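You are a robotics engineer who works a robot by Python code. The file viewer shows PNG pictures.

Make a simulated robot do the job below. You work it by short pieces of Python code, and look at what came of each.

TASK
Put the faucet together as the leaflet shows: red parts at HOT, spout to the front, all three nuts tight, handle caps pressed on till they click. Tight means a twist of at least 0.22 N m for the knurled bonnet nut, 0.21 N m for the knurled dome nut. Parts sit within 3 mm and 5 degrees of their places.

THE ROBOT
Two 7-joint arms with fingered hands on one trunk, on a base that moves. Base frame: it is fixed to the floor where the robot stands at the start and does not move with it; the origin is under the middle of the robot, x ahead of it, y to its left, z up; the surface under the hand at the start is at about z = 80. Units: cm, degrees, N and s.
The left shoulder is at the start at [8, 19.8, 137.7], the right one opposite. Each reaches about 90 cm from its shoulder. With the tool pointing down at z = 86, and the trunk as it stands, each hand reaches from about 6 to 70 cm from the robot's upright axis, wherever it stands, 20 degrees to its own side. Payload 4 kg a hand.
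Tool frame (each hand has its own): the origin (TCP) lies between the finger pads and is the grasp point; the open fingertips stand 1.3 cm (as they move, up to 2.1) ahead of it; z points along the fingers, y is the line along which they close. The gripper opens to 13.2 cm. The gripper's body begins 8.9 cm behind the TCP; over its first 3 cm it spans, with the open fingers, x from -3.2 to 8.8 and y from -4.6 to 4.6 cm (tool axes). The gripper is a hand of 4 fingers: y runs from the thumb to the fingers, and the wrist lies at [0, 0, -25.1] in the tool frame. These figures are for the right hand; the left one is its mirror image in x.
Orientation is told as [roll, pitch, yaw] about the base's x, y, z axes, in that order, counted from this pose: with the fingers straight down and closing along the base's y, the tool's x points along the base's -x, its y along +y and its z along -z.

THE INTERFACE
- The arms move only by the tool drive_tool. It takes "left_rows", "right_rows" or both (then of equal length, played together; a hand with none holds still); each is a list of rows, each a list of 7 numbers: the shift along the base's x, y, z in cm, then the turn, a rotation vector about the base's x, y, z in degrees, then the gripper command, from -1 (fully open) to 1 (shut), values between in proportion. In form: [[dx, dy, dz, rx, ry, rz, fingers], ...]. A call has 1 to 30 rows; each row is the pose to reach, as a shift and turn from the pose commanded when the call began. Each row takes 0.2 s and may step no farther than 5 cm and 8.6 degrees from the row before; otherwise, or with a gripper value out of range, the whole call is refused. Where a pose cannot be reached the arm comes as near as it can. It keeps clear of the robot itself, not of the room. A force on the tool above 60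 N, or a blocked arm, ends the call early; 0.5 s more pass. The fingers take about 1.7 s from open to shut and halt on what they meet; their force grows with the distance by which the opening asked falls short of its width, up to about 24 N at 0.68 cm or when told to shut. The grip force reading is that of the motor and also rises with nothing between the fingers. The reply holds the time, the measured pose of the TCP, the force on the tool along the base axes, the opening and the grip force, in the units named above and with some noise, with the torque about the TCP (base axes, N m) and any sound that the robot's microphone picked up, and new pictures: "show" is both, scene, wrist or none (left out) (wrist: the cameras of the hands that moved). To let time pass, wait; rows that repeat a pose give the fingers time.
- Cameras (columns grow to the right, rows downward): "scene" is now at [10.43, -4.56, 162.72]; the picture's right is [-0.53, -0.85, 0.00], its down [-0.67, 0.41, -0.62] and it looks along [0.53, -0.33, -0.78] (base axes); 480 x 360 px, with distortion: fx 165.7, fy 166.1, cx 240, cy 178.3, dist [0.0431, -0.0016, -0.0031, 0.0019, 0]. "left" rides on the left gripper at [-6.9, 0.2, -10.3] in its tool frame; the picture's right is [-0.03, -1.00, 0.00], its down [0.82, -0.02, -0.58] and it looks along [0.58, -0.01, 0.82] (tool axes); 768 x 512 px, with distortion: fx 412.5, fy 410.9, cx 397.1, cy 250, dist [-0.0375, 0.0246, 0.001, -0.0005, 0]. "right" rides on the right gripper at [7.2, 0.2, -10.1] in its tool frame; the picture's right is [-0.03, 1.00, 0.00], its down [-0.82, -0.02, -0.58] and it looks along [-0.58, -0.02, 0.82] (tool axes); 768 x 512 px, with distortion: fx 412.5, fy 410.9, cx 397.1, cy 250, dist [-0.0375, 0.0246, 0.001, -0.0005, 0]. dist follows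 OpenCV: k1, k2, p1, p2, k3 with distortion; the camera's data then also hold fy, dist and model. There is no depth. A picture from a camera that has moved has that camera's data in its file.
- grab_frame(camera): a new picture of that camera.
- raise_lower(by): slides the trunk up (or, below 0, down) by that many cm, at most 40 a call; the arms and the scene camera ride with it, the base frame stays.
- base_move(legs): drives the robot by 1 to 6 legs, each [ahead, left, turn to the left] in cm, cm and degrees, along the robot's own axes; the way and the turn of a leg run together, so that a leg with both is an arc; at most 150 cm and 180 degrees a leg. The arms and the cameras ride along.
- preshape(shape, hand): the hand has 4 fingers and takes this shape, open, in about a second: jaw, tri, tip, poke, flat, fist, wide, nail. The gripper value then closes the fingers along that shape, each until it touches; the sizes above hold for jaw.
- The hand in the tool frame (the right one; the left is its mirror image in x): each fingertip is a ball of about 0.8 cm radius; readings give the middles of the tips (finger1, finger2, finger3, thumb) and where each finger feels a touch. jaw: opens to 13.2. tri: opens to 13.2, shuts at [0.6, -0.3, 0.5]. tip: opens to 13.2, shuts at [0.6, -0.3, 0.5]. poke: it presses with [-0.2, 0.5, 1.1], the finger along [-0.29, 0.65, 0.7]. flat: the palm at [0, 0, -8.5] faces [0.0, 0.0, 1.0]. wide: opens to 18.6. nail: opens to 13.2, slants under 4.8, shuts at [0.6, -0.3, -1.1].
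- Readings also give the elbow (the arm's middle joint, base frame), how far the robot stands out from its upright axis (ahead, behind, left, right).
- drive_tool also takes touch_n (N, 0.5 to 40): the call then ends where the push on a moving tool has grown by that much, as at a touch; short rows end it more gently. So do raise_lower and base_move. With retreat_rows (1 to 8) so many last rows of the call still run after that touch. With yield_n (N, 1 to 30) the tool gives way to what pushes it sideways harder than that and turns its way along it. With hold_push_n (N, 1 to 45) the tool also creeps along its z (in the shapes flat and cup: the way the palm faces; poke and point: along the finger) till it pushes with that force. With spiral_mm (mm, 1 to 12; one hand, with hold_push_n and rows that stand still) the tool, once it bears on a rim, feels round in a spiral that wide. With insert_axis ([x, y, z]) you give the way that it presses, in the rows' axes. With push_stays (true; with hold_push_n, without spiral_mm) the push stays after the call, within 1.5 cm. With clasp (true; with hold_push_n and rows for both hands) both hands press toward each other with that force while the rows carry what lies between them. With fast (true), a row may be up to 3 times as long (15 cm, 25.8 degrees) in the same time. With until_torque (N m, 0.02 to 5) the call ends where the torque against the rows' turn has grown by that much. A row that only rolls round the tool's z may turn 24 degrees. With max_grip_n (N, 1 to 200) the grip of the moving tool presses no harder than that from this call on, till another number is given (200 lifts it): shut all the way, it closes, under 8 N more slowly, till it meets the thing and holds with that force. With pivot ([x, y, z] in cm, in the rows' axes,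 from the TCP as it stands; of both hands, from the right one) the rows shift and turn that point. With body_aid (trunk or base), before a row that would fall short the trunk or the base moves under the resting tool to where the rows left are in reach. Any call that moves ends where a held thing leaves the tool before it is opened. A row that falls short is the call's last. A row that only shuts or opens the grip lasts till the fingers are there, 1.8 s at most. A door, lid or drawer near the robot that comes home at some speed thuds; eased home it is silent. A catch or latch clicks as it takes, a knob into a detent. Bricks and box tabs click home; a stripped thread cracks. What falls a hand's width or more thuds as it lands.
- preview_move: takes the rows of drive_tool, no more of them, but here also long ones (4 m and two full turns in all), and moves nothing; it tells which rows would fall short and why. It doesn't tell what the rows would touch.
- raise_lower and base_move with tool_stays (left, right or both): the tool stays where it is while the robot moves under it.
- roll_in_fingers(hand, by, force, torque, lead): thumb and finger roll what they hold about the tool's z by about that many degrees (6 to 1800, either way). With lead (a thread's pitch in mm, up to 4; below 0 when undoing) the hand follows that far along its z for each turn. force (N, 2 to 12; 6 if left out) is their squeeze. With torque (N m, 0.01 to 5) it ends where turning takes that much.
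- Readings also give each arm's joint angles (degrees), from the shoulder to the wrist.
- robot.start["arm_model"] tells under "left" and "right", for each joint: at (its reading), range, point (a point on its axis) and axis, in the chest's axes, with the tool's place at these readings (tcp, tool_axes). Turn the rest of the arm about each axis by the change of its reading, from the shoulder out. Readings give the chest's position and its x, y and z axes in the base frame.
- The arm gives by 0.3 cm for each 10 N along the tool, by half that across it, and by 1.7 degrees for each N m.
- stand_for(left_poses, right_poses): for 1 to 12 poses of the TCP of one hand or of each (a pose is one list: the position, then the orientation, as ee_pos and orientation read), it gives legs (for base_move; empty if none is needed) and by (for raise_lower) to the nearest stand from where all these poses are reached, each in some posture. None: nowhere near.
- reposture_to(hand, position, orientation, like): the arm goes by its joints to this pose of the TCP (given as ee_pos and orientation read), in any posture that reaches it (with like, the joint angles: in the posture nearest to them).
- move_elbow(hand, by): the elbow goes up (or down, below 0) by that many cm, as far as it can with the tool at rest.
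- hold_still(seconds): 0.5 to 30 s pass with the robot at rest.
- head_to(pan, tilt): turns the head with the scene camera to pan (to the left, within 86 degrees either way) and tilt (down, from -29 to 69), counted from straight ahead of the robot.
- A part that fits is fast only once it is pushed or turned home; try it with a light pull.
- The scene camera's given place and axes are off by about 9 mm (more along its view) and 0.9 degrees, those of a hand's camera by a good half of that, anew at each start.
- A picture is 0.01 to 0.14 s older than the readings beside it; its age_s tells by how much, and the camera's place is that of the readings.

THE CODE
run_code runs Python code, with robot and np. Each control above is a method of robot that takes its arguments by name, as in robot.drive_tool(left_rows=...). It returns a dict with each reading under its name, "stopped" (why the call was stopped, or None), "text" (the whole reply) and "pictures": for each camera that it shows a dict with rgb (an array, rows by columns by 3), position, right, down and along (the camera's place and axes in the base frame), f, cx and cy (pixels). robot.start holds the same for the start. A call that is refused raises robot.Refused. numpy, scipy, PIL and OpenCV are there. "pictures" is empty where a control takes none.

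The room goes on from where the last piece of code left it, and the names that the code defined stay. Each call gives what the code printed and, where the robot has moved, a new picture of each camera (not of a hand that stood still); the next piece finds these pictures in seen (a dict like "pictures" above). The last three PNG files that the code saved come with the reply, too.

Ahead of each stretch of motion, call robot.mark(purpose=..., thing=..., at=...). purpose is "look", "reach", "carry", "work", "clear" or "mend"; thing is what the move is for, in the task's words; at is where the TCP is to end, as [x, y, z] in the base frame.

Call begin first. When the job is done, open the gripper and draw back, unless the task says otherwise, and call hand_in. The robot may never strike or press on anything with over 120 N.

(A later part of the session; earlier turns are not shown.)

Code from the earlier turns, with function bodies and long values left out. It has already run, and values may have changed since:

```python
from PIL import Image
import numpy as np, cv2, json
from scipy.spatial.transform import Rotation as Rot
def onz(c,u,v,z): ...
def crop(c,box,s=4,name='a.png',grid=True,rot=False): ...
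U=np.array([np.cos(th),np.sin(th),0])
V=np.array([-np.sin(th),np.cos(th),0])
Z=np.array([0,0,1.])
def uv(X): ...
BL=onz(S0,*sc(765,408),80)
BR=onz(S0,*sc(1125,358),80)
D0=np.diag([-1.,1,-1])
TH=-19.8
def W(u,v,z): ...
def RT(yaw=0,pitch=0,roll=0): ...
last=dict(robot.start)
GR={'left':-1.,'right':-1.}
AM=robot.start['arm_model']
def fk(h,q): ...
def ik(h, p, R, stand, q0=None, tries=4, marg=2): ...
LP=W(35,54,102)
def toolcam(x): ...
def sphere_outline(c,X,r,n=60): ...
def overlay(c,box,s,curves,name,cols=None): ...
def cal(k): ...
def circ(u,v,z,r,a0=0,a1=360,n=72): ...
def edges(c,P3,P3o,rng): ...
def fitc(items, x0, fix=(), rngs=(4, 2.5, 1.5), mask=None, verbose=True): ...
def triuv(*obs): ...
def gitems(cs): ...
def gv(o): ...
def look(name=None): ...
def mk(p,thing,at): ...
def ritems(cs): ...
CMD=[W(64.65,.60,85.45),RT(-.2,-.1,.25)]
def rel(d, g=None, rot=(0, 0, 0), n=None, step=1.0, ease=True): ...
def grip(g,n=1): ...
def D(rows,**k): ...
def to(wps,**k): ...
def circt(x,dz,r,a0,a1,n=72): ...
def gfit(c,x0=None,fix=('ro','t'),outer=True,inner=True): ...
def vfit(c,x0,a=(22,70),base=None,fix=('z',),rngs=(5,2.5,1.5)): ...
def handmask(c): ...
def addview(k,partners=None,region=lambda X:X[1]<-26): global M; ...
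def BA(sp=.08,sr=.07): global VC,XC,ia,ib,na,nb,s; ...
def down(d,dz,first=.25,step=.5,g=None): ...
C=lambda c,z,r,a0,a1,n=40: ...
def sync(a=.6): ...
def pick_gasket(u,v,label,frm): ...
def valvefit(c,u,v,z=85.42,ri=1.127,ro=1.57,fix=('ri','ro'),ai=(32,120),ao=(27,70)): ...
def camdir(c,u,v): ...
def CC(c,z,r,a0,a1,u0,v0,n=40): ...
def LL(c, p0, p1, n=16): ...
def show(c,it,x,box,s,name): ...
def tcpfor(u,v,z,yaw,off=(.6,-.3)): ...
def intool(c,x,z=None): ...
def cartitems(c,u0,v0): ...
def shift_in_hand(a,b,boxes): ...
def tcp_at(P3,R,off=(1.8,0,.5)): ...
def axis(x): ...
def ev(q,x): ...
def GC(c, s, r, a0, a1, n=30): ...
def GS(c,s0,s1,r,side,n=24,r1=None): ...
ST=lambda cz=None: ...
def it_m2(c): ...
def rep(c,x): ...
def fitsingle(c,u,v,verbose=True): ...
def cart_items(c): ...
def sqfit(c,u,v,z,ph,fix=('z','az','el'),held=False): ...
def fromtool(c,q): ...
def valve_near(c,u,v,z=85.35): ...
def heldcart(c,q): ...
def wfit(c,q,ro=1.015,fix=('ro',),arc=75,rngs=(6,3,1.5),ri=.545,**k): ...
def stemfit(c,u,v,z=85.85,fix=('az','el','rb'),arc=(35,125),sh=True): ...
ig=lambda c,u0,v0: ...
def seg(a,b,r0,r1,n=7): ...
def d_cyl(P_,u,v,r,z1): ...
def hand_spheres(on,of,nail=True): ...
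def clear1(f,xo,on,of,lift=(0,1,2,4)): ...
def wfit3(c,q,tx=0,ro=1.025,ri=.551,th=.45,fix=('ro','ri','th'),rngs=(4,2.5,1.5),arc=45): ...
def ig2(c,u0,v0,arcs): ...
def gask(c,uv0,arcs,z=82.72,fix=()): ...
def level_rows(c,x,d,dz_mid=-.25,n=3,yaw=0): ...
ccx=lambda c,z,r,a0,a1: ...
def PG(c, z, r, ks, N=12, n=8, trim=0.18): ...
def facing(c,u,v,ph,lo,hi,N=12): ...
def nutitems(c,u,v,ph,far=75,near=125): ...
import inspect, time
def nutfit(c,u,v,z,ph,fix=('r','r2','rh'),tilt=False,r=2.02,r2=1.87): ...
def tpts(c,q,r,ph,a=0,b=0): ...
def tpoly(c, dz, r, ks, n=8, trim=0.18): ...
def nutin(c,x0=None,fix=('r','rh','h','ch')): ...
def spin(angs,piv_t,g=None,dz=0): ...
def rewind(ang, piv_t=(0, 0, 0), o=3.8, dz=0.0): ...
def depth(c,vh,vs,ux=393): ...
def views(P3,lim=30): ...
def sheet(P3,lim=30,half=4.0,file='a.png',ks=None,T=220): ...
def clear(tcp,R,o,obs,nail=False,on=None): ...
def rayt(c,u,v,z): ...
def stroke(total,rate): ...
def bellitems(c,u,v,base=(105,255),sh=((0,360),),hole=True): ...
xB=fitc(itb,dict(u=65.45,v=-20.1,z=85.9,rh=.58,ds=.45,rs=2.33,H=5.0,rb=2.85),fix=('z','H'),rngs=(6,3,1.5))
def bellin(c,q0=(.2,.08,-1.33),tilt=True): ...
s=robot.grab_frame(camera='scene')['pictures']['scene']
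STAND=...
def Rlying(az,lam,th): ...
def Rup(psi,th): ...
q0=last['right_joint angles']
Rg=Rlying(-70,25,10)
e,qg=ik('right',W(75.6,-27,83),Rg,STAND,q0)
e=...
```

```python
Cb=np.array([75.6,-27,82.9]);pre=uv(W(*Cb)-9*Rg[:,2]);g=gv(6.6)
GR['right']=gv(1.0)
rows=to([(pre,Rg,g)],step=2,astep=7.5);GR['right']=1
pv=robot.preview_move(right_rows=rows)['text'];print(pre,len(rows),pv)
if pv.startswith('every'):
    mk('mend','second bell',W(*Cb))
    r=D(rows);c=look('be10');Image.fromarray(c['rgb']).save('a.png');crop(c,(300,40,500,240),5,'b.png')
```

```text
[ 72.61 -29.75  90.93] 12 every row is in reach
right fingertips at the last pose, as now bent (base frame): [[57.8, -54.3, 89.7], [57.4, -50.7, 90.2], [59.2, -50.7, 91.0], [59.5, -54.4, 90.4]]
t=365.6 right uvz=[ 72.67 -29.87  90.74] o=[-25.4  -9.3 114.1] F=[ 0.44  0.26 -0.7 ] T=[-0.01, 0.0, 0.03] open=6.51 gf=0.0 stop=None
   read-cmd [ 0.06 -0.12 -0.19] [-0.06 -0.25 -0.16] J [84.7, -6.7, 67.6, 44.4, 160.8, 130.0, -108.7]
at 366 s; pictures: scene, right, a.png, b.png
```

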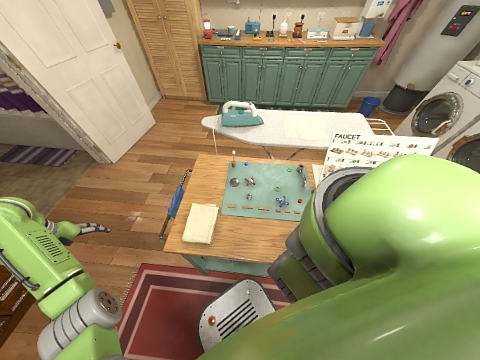

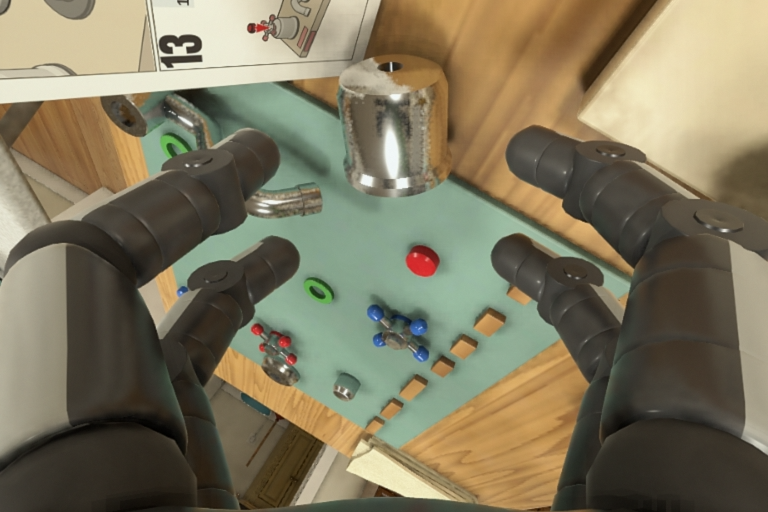

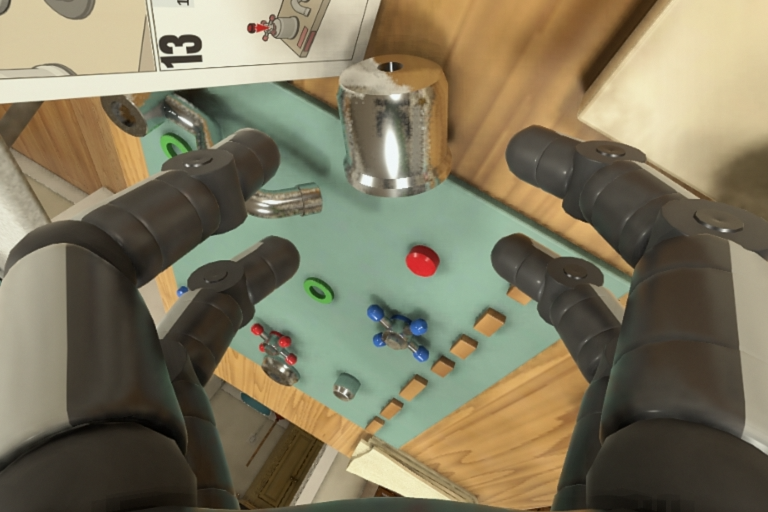

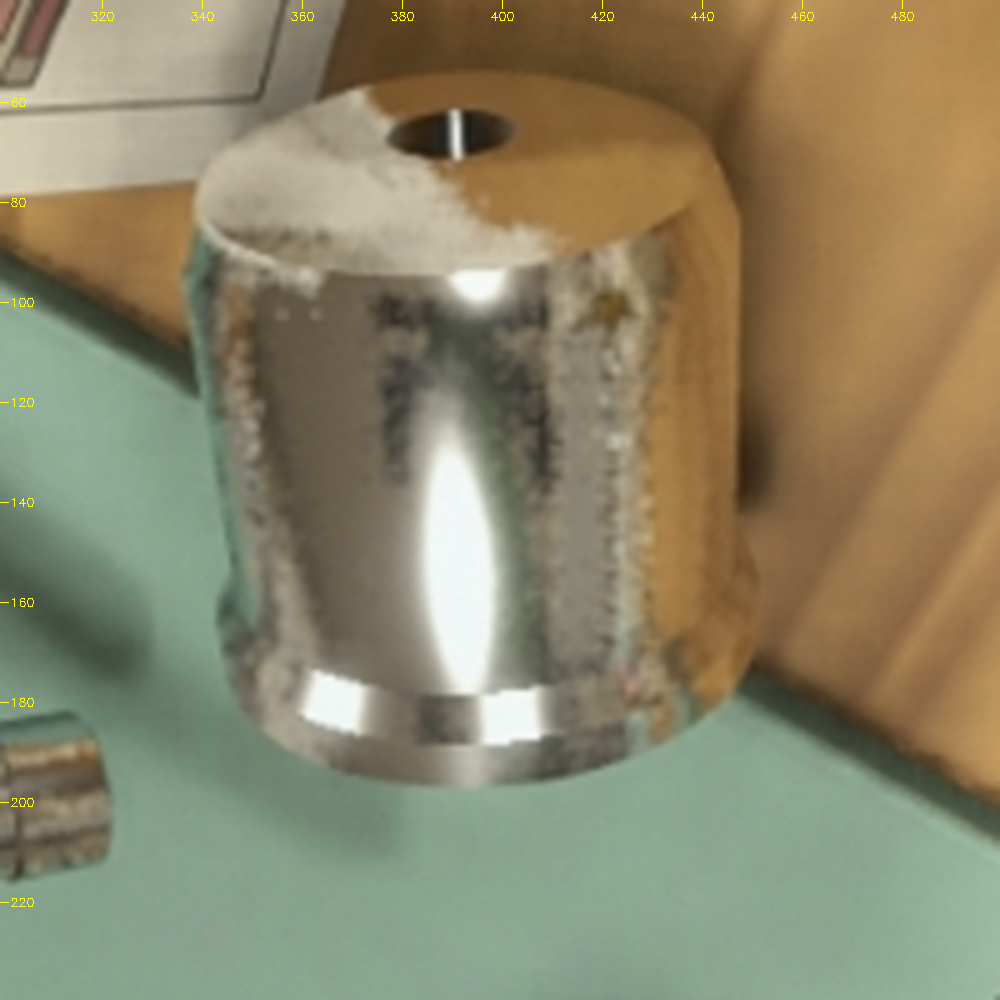

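```python
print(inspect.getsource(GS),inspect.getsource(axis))
def bellany(c,x0,fix=(),hole=True,sh=((-180,180),),rim=(-65,65),sides=True,rngs=(8,4,2,1.5)):
    it=([GC(c,0,.568,-180,180)] if hole else [])+[GC(c,-.287,2.301,a,b,n=40) for a,b in sh]+([GC(c,-5.0,2.80,*rim)] if rim else [])
    if sides: it+=[GS(c,-1.2,-3.8,2.55,sg) for sg in (1,-1)]
    return fitc(it,x0,fix=fix,rngs=rngs),it
P=uv(onz(c,390,66.3,82.55));print(P)
xl,itl=bellany(c,dict(u=P[0],v=P[1],z=P[2],az=-70,el=-3),sides=False)
show(c,itl,xl,(300,40,500,240),5,'b.png')
```

```text
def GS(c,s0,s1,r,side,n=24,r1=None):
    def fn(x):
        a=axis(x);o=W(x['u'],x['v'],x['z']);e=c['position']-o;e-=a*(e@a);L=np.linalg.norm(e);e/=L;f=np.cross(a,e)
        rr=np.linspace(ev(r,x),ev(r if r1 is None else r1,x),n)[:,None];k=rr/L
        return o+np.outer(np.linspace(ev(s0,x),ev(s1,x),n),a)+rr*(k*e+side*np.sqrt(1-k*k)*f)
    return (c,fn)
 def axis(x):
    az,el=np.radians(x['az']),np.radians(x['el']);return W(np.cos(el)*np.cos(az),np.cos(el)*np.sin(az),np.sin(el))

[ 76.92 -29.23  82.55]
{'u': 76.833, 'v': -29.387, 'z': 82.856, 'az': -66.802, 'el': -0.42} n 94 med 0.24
at 366 s; pictures: b.png
```

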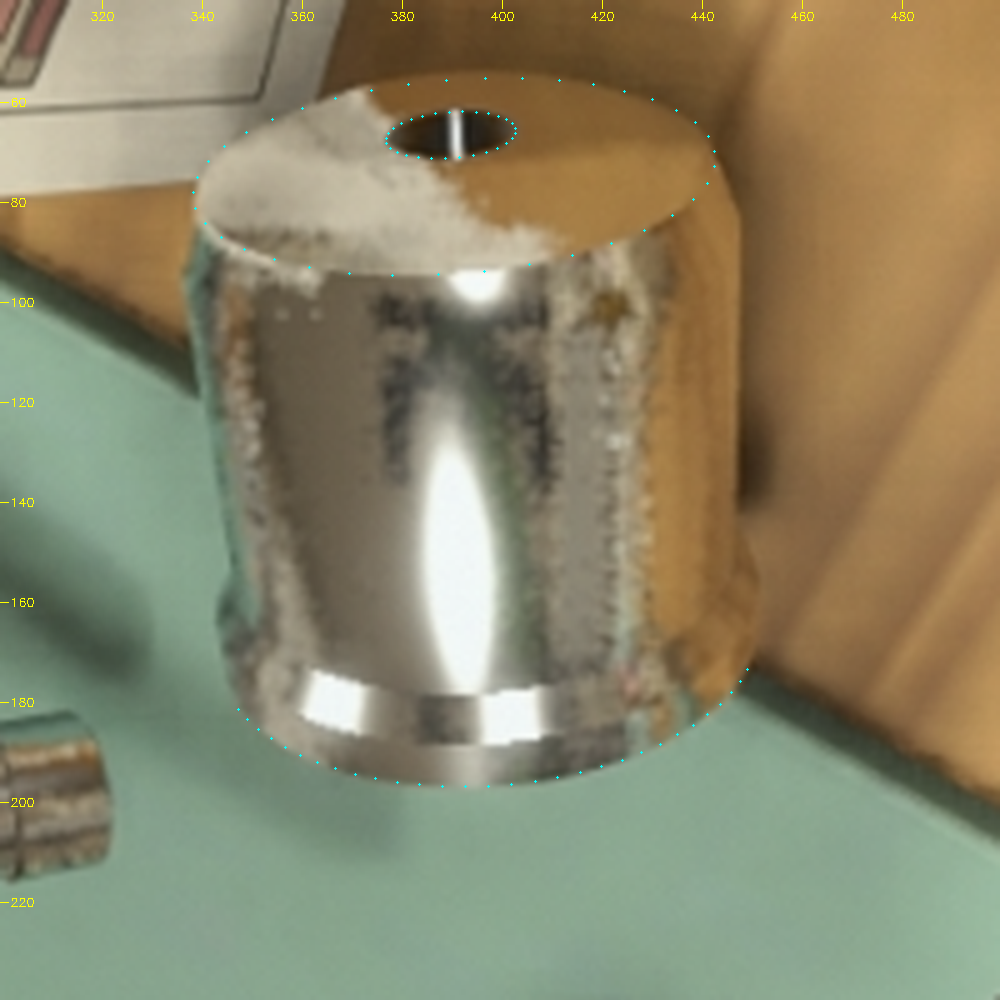

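```python
it=[GS(c,-1.1,-3.9,'r1',sg,r1='r2') for sg in (1,-1)]+[GC(c,'s1','r2',-25,25),GC(c,'s2',2.8,-25,25)]
xw=fitc(it,dict(xl,r1=2.52,r2=2.55,s1=-4.25,s2=-4.55),fix=('u','v','z','az','el'),rngs=(3,2,1.5))
show(c,it,xw,(300,40,500,240),5,'b.png')
ab=axis(xl);Ob=W(xl['u'],xl['v'],xl['z'])
def env(tcp,R,o):
    S,rad=hand_spheres(o,o,False);P=np.array([uv(tcp+R@q) for q in S])
    # leaflet: a slab whose face passes (78.62,80.76), 30 deg back, v<-27.2
    dn=-(P[:,0]-78.62-(P[:,1]+27.2)*.034)*np.cos(np.radians(30))+(P[:,2]-80.76)*.5;dv=P[:,1]+27.2
    dl=np.where((dn>0)&(dv>0),np.hypot(dn,dv),np.maximum(dn,dv))-rad
    dv=-24.16-P[:,1];dz=P[:,2]-80.88;dm=np.where((dv>0)&(dz>0),np.hypot(dv,dz),np.maximum(dv,dz))-rad
    return dict(leaf=dl.min().round(2),mat=dm.min().round(2),table=(P[:,2]-rad-80).min().round(2),nozzle=(d_cyl(P,79.9,-19.6,1.8,84.2)-rad).min().round(2))
for lam in (20,25,30):
  for th in (0,5,10):
    for s_ in (-2.4,-2.7):
        R=Rlying(-66.8,lam,th);t=Ob+ab*s_-R[:,2]*.5;print(lam,th,s_,env(t,R,5.9))
```

```text
{'u': 76.833, 'v': -29.387, 'z': 82.856, 'az': -66.802, 'el': -0.42, 'r1': 2.526, 'r2': 2.519, 's1': -4.155, 's2': -4.529} n 102 med 0.04
20 0 -2.4 {'leaf': np.float64(-0.18), 'mat': np.float64(2.03), 'table': np.float64(0.77), 'nozzle': np.float64(2.08)}
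20 0 -2.7 {'leaf': np.float64(-0.07), 'mat': np.float64(1.76), 'table': np.float64(0.77), 'nozzle': np.float64(1.86)}
20 5 -2.4 {'leaf': np.float64(-0.3), 'mat': np.float64(2.09), 'table': np.float64(0.62), 'nozzle': np.float64(2.18)}
20 5 -2.7 {'leaf': np.float64(-0.18), 'mat': np.float64(1.83), 'table': np.float64(0.63), 'nozzle': np.float64(1.96)}
20 10 -2.4 {'leaf': np.float64(-0.4), 'mat': np.float64(2.18), 'table': np.float64(0.48), 'nozzle': np.float64(2.26)}
20 10 -2.7 {'leaf': np.float64(-0.28), 'mat': np.float64(1.92), 'table': np.float64(0.48), 'nozzle': np.float64(2.04)}
25 0 -2.4 {'leaf': np.float64(0.07), 'mat': np.float64(1.92), 'table': np.float64(0.47), 'nozzle': np.float64(2.25)}
25 0 -2.7 {'leaf': np.float64(0.18), 'mat': np.float64(1.64), 'table': np.float64(0.47), 'nozzle': np.float64(2.03)}
25 5 -2.4 {'leaf': np.float64(-0.05), 'mat': np.float64(1.97), 'table': np.float64(0.33), 'nozzle': np.float64(2.31)}
25 5 -2.7 {'leaf': np.float64(0.06), 'mat': np.float64(1.7), 'table': np.float64(0.33), 'nozzle': np.float64(2.1)}
25 10 -2.4 {'leaf': np.float64(-0.17), 'mat': np.float64(2.05), 'table': np.float64(0.19), 'nozzle': np.float64(2.39)}
25 10 -2.7 {'leaf': np.float64(-0.05), 'mat': np.float64(1.78), 'table': np.float64(0.19), 'nozzle': np.float64(2.18)}
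30 0 -2.4 {'leaf': np.float64(0.33), 'mat': np.float64(1.83), 'table': np.float64(0.18), 'nozzle': np.float64(2.39)}
30 0 -2.7 {'leaf': np.float64(0.44), 'mat': np.float64(1.55), 'table': np.float64(0.18), 'nozzle': np.float64(2.18)}
30 5 -2.4 {'leaf': np.float64(0.2), 'mat': np.float64(1.88), 'table': np.float64(0.04), 'nozzle': np.float64(2.47)}
30 5 -2.7 {'leaf': np.float64(0.32), 'mat': np.float64(1.6), 'table': np.float64(0.04), 'nozzle': np.float64(2.27)}
30 10 -2.4 {'leaf': np.float64(0.08), 'mat': np.float64(1.94), 'table': np.float64(-0.09), 'nozzle': np.float64(2.57)}
30 10 -2.7 {'leaf': np.float64(0.19), 'mat': np.float64(1.67), 'table': np.float64(-0.09), 'nozzle': np.float64(2.37)}
at 366 s; pictures: b.png
```

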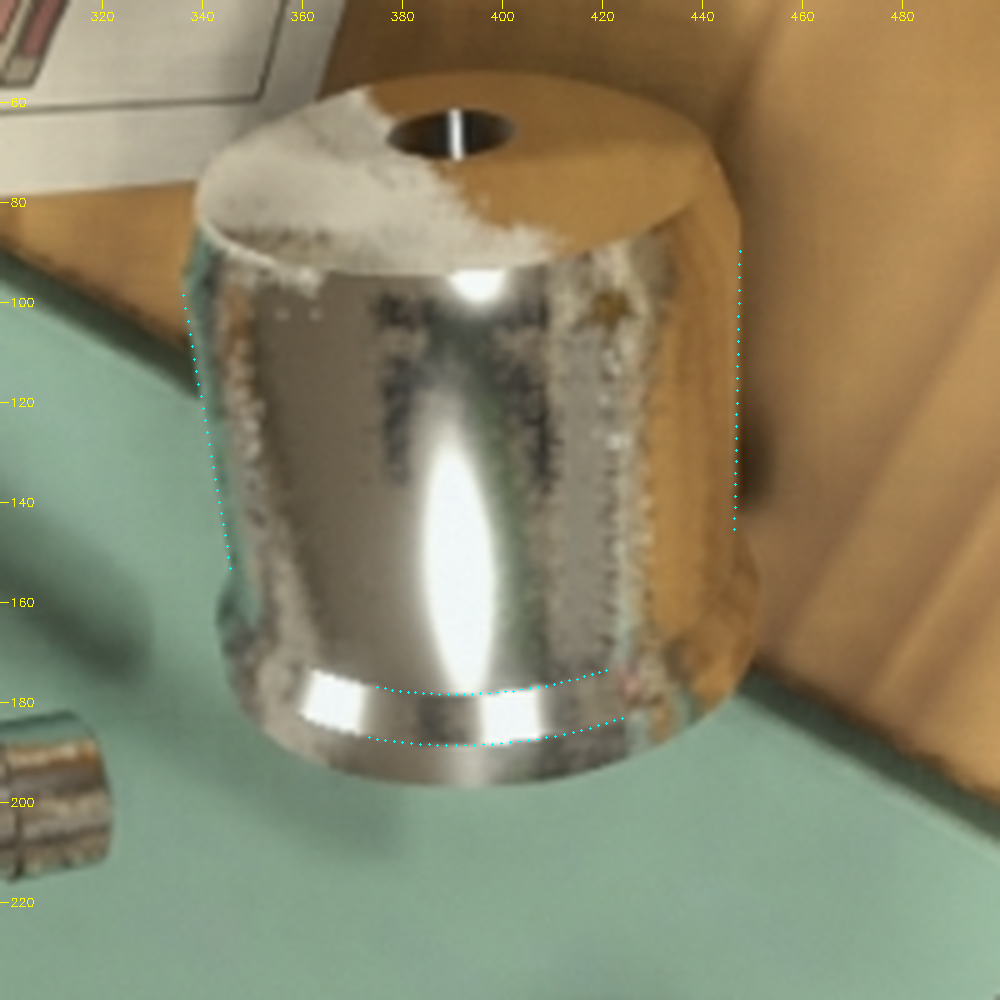

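```python
Rg=Rlying(-66.8,28,0);tg=Ob+ab*-2.85-Rg[:,2]*.5
print(env(tg,Rg,6.2))
corr=c['ctcp'][0]-CMD[0];print(uv(corr))
rows=to([(uv(tg-corr*.5-Rg[:,2]*3.0),Rg,gv(6.2))],step=1.5,astep=3)
pv=robot.preview_move(right_rows=rows+[list(np.array(rows[-1])+np.r_[Rg[:,2]*3,0,0,0,0])])['text'];print(len(rows),pv)
if pv.startswith('every'):
    r=D(rows);c=look('be11');Image.fromarray(c['rgb']).save('a.png')
    xl2,itl=bellany(c,dict(xl),sides=True);show(c,itl,xl2,(290,60,510,290),4,'b.png')
    def bell_tool(c,x,s=-2.85):
        p,R=c['ctcp'];a=R.T@axis(x);return (R.T@(W(x['u'],x['v'],x['z'])-p)+a*s).round(2),a.round(3)
    print(bell_tool(c,xl2))
```

```text
{'leaf': np.float64(0.33), 'mat': np.float64(1.5), 'table': np.float64(0.23), 'nozzle': np.float64(1.93)}
[ 0.16  0.08 -0.12]
6 every row is in reach
right fingertips at the last pose, as now bent (base frame): [[58.6, -52.8, 80.9], [58.4, -49.2, 80.9], [65.5, -48.8, 84.6], [65.8, -52.5, 84.7]]
t=367.8 right uvz=[ 74.03 -27.46  85.68] o=[-27.9  -0.3 113.1] F=[-0.18  0.79 -0.3 ] T=[0.0, 0.01, -0.03] open=6.27 gf=0.0 stop=None
   read-cmd [-0.09 -0.   -0.35] [ 0.1 -0.3 -0.1] J [80.5, -6.7, 40.3, 75.5, 165.4, 118.8, -99.9]
{'u': 76.849, 'v': -29.476, 'z': 82.815, 'az': -66.81, 'el': -0.278} n 134 med 0.28
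(array([ 0.17, -0.01,  3.35]), array([ 1., -0., -0.]))
at 368 s; pictures: scene, right, a.png, b.png
```

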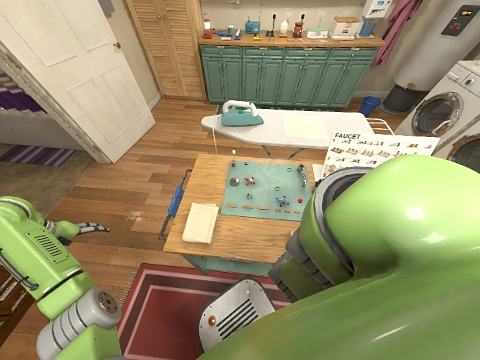

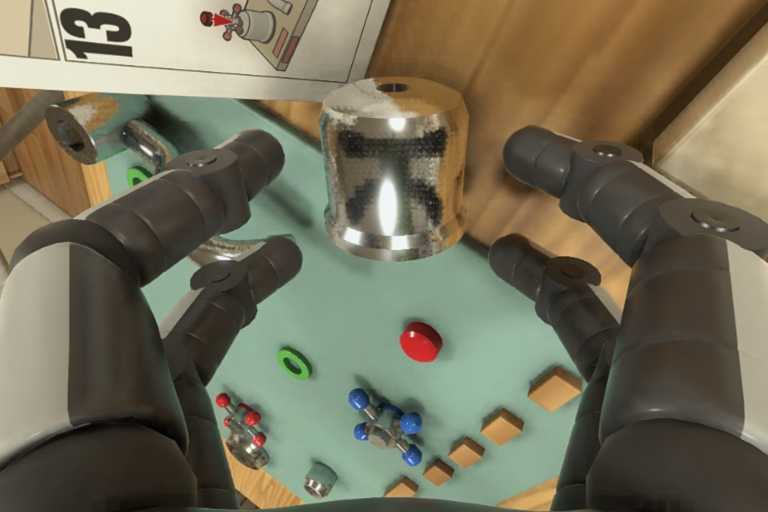

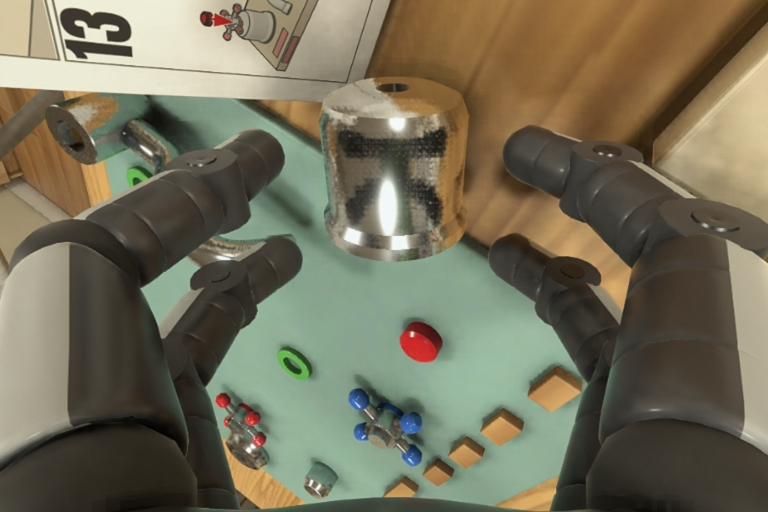

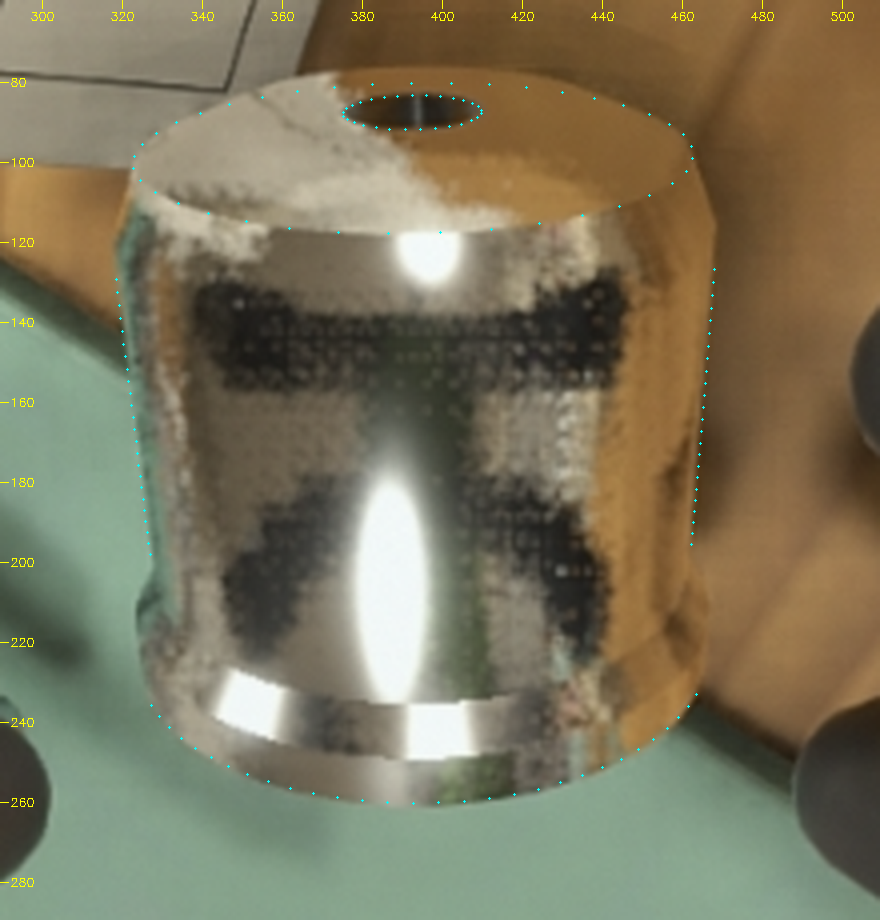

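```python
Rt=c['ctcp'][1];g=GR['right']
rows=[[*map(float,Rt@np.array([.15*min(1,z/.9),0,z])),0,0,0,g] for z in (.4,.9,1.4,1.9,2.3,2.65,2.88)]
r=D(rows,touch_n=2)
if not r['stopped']:
    r=D(grip(gv(4.5),2),max_grip_n=9);print(r['right_fingertips'])
c=look('be12');Image.fromarray(c['rgb']).save('a.png')
xl3,itl=bellany(c,dict(xl2),sides=False,sh=((-80,80),));show(c,itl,xl3,(280,60,520,320),4,'b.png');print(bell_tool(c,xl3))
```

```text
t=369.6 right uvz=[ 75.4  -27.04  83.26] o=[-27.9  -0.4 113.3] F=[ 0.61 -0.21 -0.4 ] T=[0.0, 0.0, 0.01] open=6.27 gf=0.0 stop=None
   read-cmd [-0.01  0.01 -0.22] [ 0.1 -0.4  0.1] J [78.8, 6.9, 13.1, 89.5, 165.5, 118.0, -98.1]
t=371.1 right uvz=[ 75.43 -27.05  83.18] o=[-27.9  -0.3 113.1] F=[ 0.3  -0.53 -0.4 ] T=[0.02, 0.05, 0.01] open=4.79 gf=9.2 stop=None
   read-cmd [ 0.02  0.   -0.3 ] [ 0.1 -0.3 -0.1] J [78.9, 6.8, 13.1, 89.4, 165.5, 118.0, -98.0]
    right_touch: [[1.75, 2.61, 0.42], [-1.78, 2.62, 0.44], [-1.81, -2.53, 0.66], [1.86, -2.58, 0.6]]
[[1.79, 3.2, 0.47], [-1.75, 3.15, 0.51], [-1.79, -3.11, 0.43], [1.86, -3.07, 0.54]]
{'u': 76.747, 'v': -29.412, 'z': 82.728, 'az': -66.68, 'el': -0.742} n 97 med 0.23
(array([-0.03, -0.02,  0.51]), array([1.  , 0.  , 0.01]))
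at 371 s; pictures: scene, right, a.png, b.png
```

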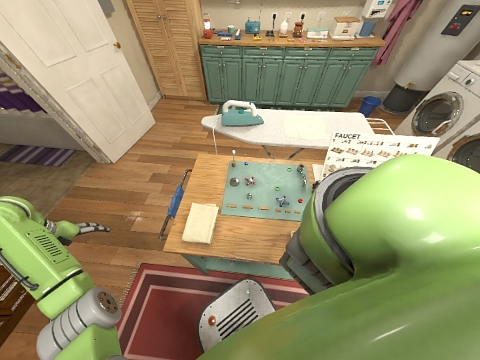

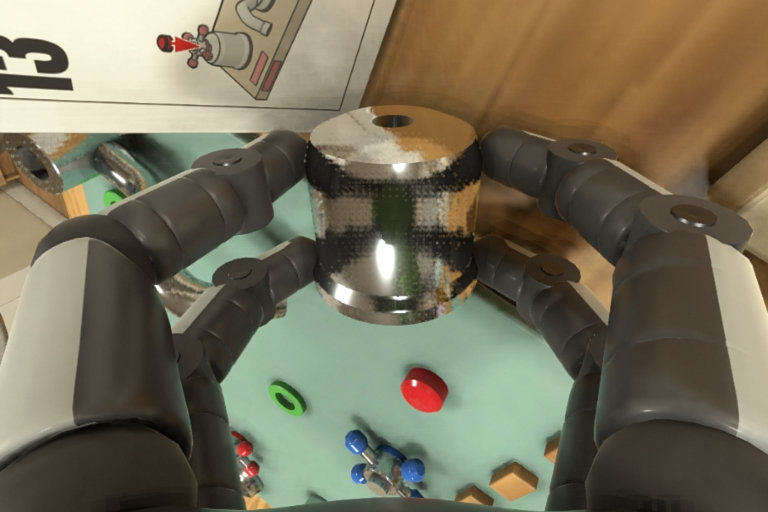

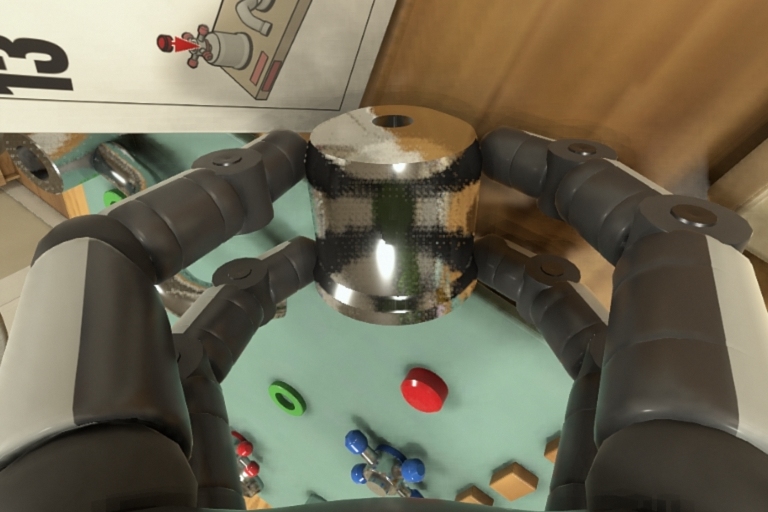

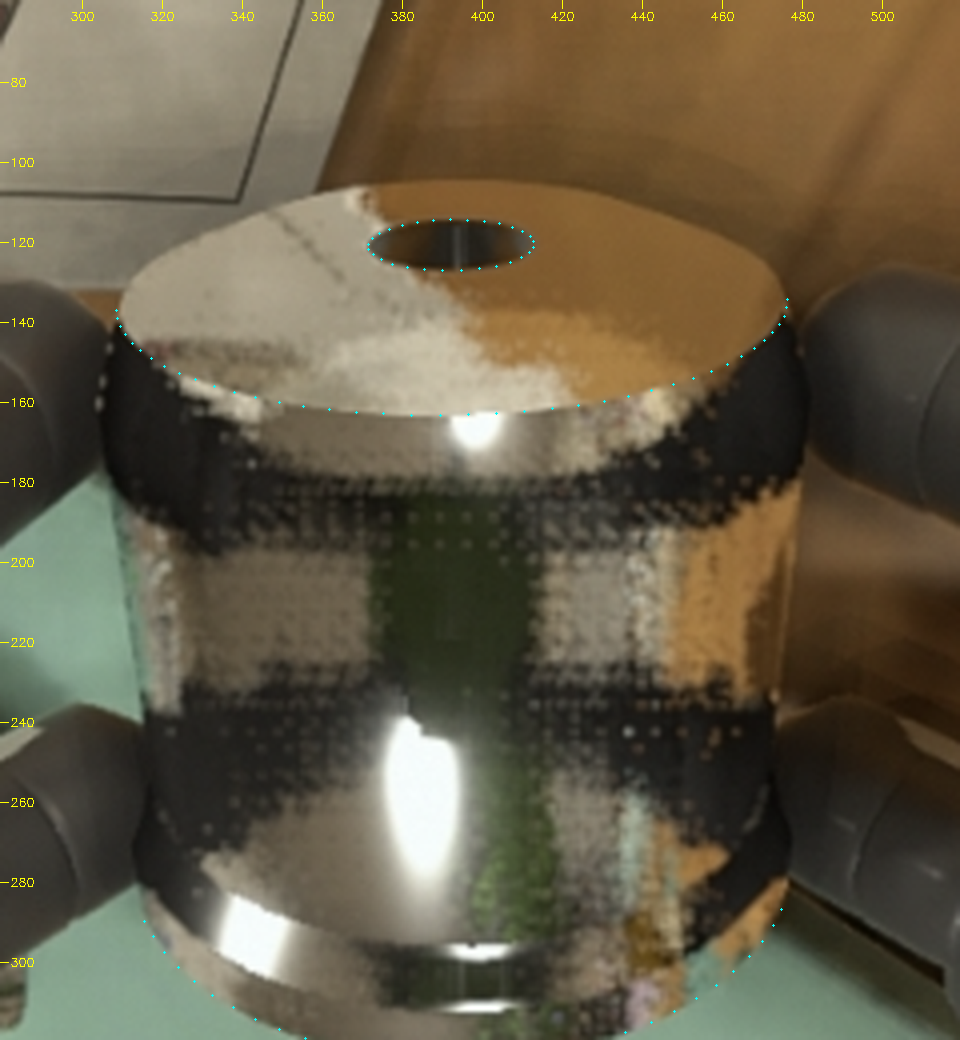

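```python
from scipy.spatial.transform import Slerp
Ru=Rup(-15,16);tu=W(84,-3,83.65)-Ru[:,2]*.5
SL=Slerp([0,1],Rot.from_matrix([CMD[1],Ru]));print(np.degrees(Rot.from_matrix(Ru@CMD[1].T).magnitude()))
p0=uv(CMD[0])
wps=[(p0+[-1.0,0,2.2],None),((73,-24.5,88),SL(.08).as_matrix()),((74,-15,88.6),SL(.45).as_matrix()),((80,-6.5,87.6),SL(.85).as_matrix()),(uv(tu)+[0,0,1.3],Ru)]
rows=to(wps,step=2.6,astep=7.5)
OBS=dict(hot=(60.24,-36,2.1,86.9),hots=(60.24,-36,.5,90.2),cen=(60.06,-46.28,.8,90.6),rodh=(65.85,-46.35,.9,85.8),noz=(80,-19.6,1.8,84.5),tube=(85,-19.6,3,86.4),hub=(91.1,-19.6,1.5,85.1),rcap=(70.85,-17.3,1.1,81.9),bh=(69.35,-8.55,3.3,82.7),rh=(80.2,8.5,3.3,82.7),dn=(70.8,8.2,1.4,83.3),r2=(77.2,-6.4,1.4,81.3),ball1=(50,-22.5,3,86),ball2=(50,-16,3,86),knob=(91.65,18.75,.85,93))
def sweep(rows,o,nail=False,extra=None,obs=None,p0=None,R0=None,on=None):
    obs=OBS if obs is None else obs;p0=CMD[0] if p0 is None else p0;R0=CMD[1] if R0 is None else R0
    S,rad=hand_spheres(o if on is None else on,o,nail)
    box=np.array([(x,y,z) for x in (-3.2,0,4,8.8) for y in (-4,0,4) for z in (-8.9,-11,-14)]+[(0,0,-18),(0,0,-25)])
    S=np.r_[S,box];rad=np.r_[rad,np.zeros(len(box)-2),4.2,5]
    if extra is not None: S=np.r_[S,extra[0]];rad=np.r_[rad,extra[1]]
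    best={}
    for i,r_ in enumerate(rows):
        R=Rot.from_rotvec(np.radians(r_[3:6])).as_matrix()@R0;P=(p0+r_[:3]+S@R.T)@np.c_[U,V,Z]
        d={k:(d_cyl(P,*v)-rad).min() for k,v in obs.items()}
        dn=-(P[:,0]-78.62-(P[:,1]+27.2)*.034)*.866+(P[:,2]-80.76)*.5;dv=P[:,1]+27.2
        d['leaf']=(np.where((dn>0)&(dv>0),np.hypot(dn,dv),np.maximum(dn,dv))-rad).min()
        d['floor']=(P[:,2]-rad-np.where(P[:,1]>-24.5,80.88,np.where((P[:,1]<-30.5)&(P[:,0]<68),82.45,80))).min()
        for k,v in d.items():
            if k not in best or v<best[k][0]: best[k]=(round(float(v),2),i)
    return {k:v for k,v in best.items() if v[0]<2.5}
ex=(np.array([(.3,0,.5),(-.3,0,.5),(1,0,.5)]),np.array([2.9,2.9,2.9]))
print(len(rows),sweep(rows,4.7),sweep(rows[2:],4.7,extra=ex))
last_rows=[list(np.array(rows[-1])+[0,0,-1.3,0,0,0,0])];print(sweep(last_rows,6.2))
print(robot.preview_move(right_rows=rows+last_rows)['text'])
```

```text
80.95276168055706
15 {'rh': (1.46, 14), 'r2': (1.84, 14), 'leaf': (1.81, 0), 'floor': (1.52, 14)} {'rh': (1.46, 12), 'r2': (1.84, 12), 'floor': (0.88, 12)}
{'bh': (2.18, 0), 'rh': (0.42, 0), 'dn': (2.46, 0), 'r2': (0.57, 0), 'floor': (0.22, 0)}
every row is in reach
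right fingertips at the last pose, as now bent (base frame): [[76.6, -34.2, 85.2], [75.7, -33.6, 81.8], [79.3, -28.4, 81.8], [80.2, -29.0, 85.3]]
at 371 s; pictures: scene
```

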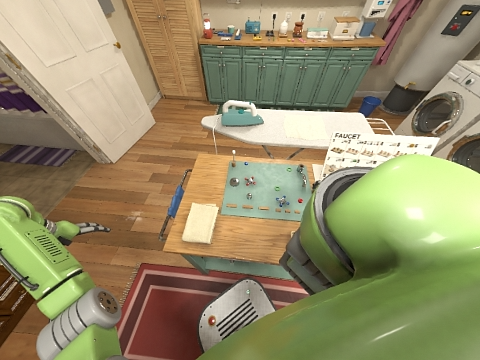

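```python
mk('mend','second bell',tu)
r=D(rows);print(r['right_fingertips'])
c=look('be13');Image.fromarray(c['rgb']).save('a.png')
if not r['stopped']:
    p,R=c['ctcp'];P=uv(p+R@[2.82,0,.5]);a=uv(R[:,0])
    xl4,itl=bellany(c,dict(u=P[0],v=P[1],z=P[2],az=np.degrees(np.arctan2(a[1],a[0])),el=np.degrees(np.arcsin(a[2]))),sides=False,sh=((-80,80),));show(c,itl,xl4,(280,60,520,340),4,'b.png');print(bell_tool(c,xl4))
```

```text
t=375.1 right uvz=[83.49 -2.86 84.97] o=[ -0.4  73.8 164.5] F=[ 0.8  -0.46 -0.7 ] T=[-0.01, 0.01, 0.01] open=4.63 gf=0.0 stop=stopped in row 15 (right hand): the held thing left the tool; the commanded pose is now the measured one
   read-cmd [0. 0. 0.] [0. 0. 0.] J [20.8, -9.3, -1.8, 100.0, 106.8, 40.9, -32.6]
    right_touch: [-, [-1.78, 2.55, 0.6], [-1.85, -2.46, 0.56], -]
    stopped in row 15 (right hand): the held thing left the tool; the commanded pose is now the measured one
[[1.8, 3.26, 0.62], [-1.83, 3.27, 0.63], [-1.79, -3.21, 0.66], [1.86, -3.07, 0.54]]
at 375 s; pictures: scene, right, a.png
```

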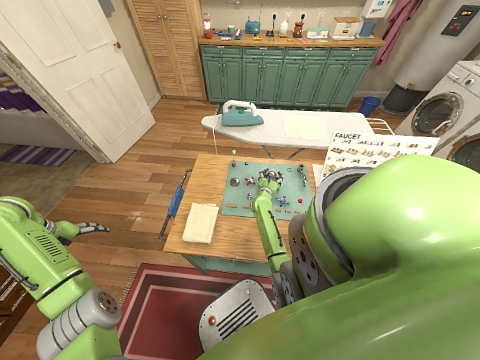

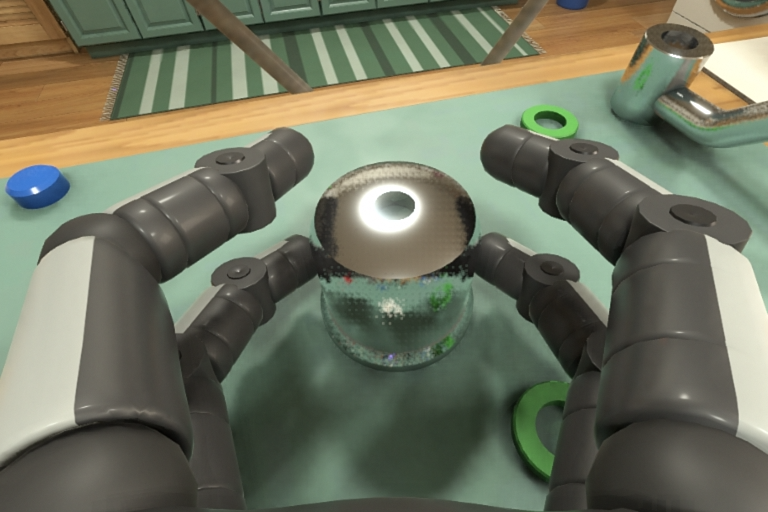

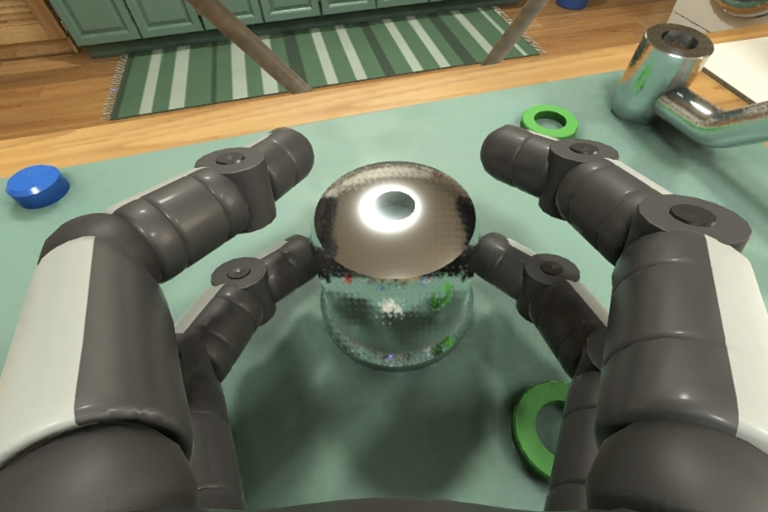

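```python
c=look('be14');P=uv(onz(c,395.5,206,85.9));print(P)
itb=bellitems(c,P[0],P[1],base=(125,235),sh=((-70,70),(130,230)))
xb=fitc(itb,dict(xB,u=P[0],v=P[1],z=85.9,rb=2.8,a=0,b=0),fix=('rh','ds','rs','H','rb'),rngs=(10,6,3,1.5));print(intool(c,xb))
show(c,itb,xb,(280,140,520,390),4,'b.png');print(last['right_fingertips'])
```

```text
[83.16 -2.54 85.9 ]
{'u': 83.267, 'v': -2.538, 'z': 85.839, 'rh': 0.568, 'ds': 0.287, 'rs': 2.301, 'H': 5.0, 'rb': 2.8, 'a': -0.005, 'b': 0.003} n 159 med 0.21
[ 0.79  0.   -0.58]
[[1.8, 3.26, 0.62], [-1.83, 3.27, 0.63], [-1.79, -3.21, 0.66], [1.86, -3.07, 0.54]]
at 375 s; pictures: b.png
```

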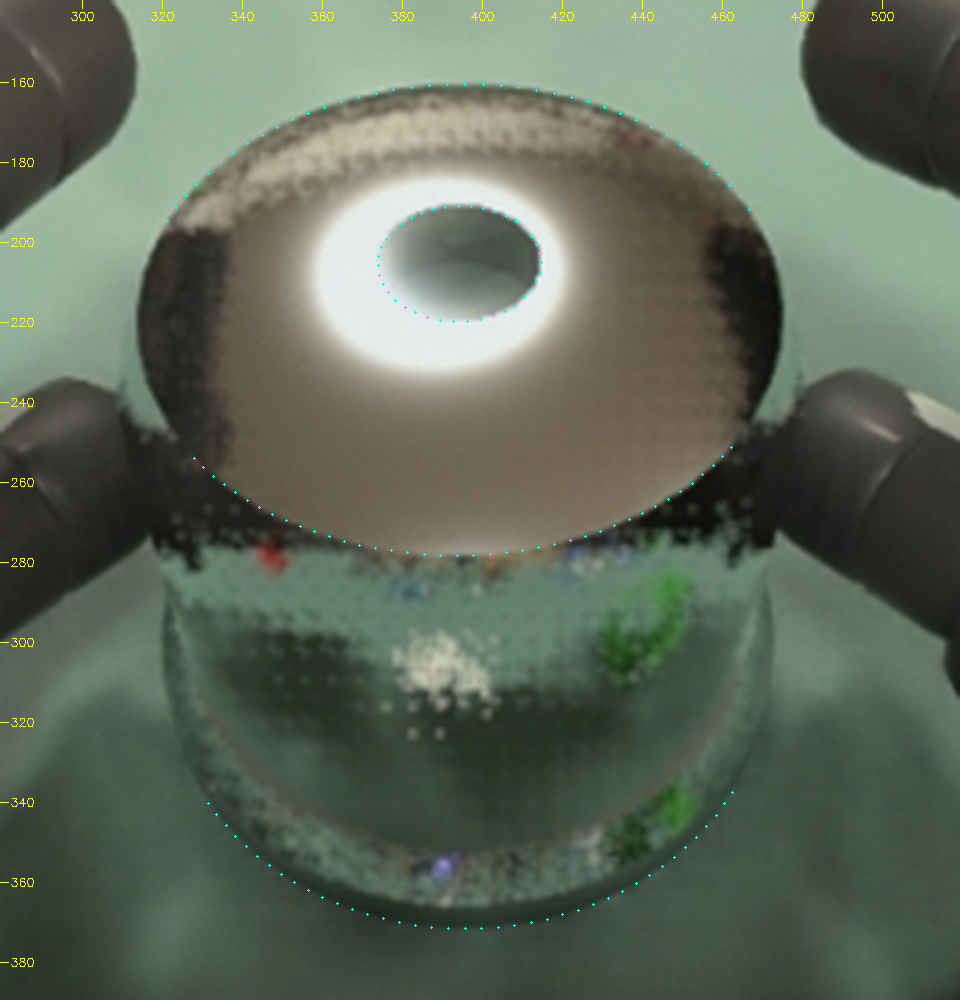

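```python
B3=np.array([83.27,-2.54]);R2=RT(163);g=gv(6.0);p0=uv(CMD[0])
corr=uv(c['ctcp'][0]-CMD[0]);print(corr)
GR['right']=gv(6.2)
SL=Slerp([0,1],Rot.from_matrix([CMD[1],R2]))
rows=grip(gv(6.2))+to([((p0[0]-.2,p0[1],85.4),SL(.45).as_matrix(),g),((B3[0]-corr[0]/2,B3[1]-corr[1]/2,83.95),R2,gv(5.2))],step=1.5,astep=7.8)
print(len(rows),sweep(rows,6.2))
pv=robot.preview_move(right_rows=rows)['text'];print(pv)
if pv.startswith('every'):
    mk('mend','second bell',W(*B3,83.95))
    r=D(rows);c=look('be15');xb,itb=bellin(c,(0,0,-1.95));print(intool(c,xb));show(c,itb,xb,(280,80,520,340),4,'b.png')
```

```text
[ 0.1   0.24 -0.05]
12 {'rh': (1.11, 0), 'r2': (1.71, 0), 'floor': (1.39, 0)}
every row is in reach
right fingertips at the last pose, as now bent (base frame): [[76.8, -34.5, 83.4], [74.0, -32.4, 83.4], [77.9, -27.2, 83.4], [80.8, -29.5, 83.5]]
t=378.4 right uvz=[83.24 -2.7  83.93] o=[  0.    0.1 162.9] F=[-0.73 -0.05  0.1 ] T=[0.0, 0.02, -0.01] open=5.3 gf=0.0 stop=None
   read-cmd [ 0.01 -0.05 -0.02] [ 0.   0.1 -0.1] J [35.6, 20.8, 18.7, 67.6, 128.7, 136.4, -121.8]
{'u': 83.18, 'v': -2.55, 'z': 85.764, 'rh': 0.568, 'ds': 0.287, 'rs': 2.301, 'H': 5.0, 'rb': 2.8, 'a': -0.014, 'b': 0.004} n 156 med 0.21
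[-0.05  0.04 -1.82]
at 378 s; pictures: scene, right, b.png
```

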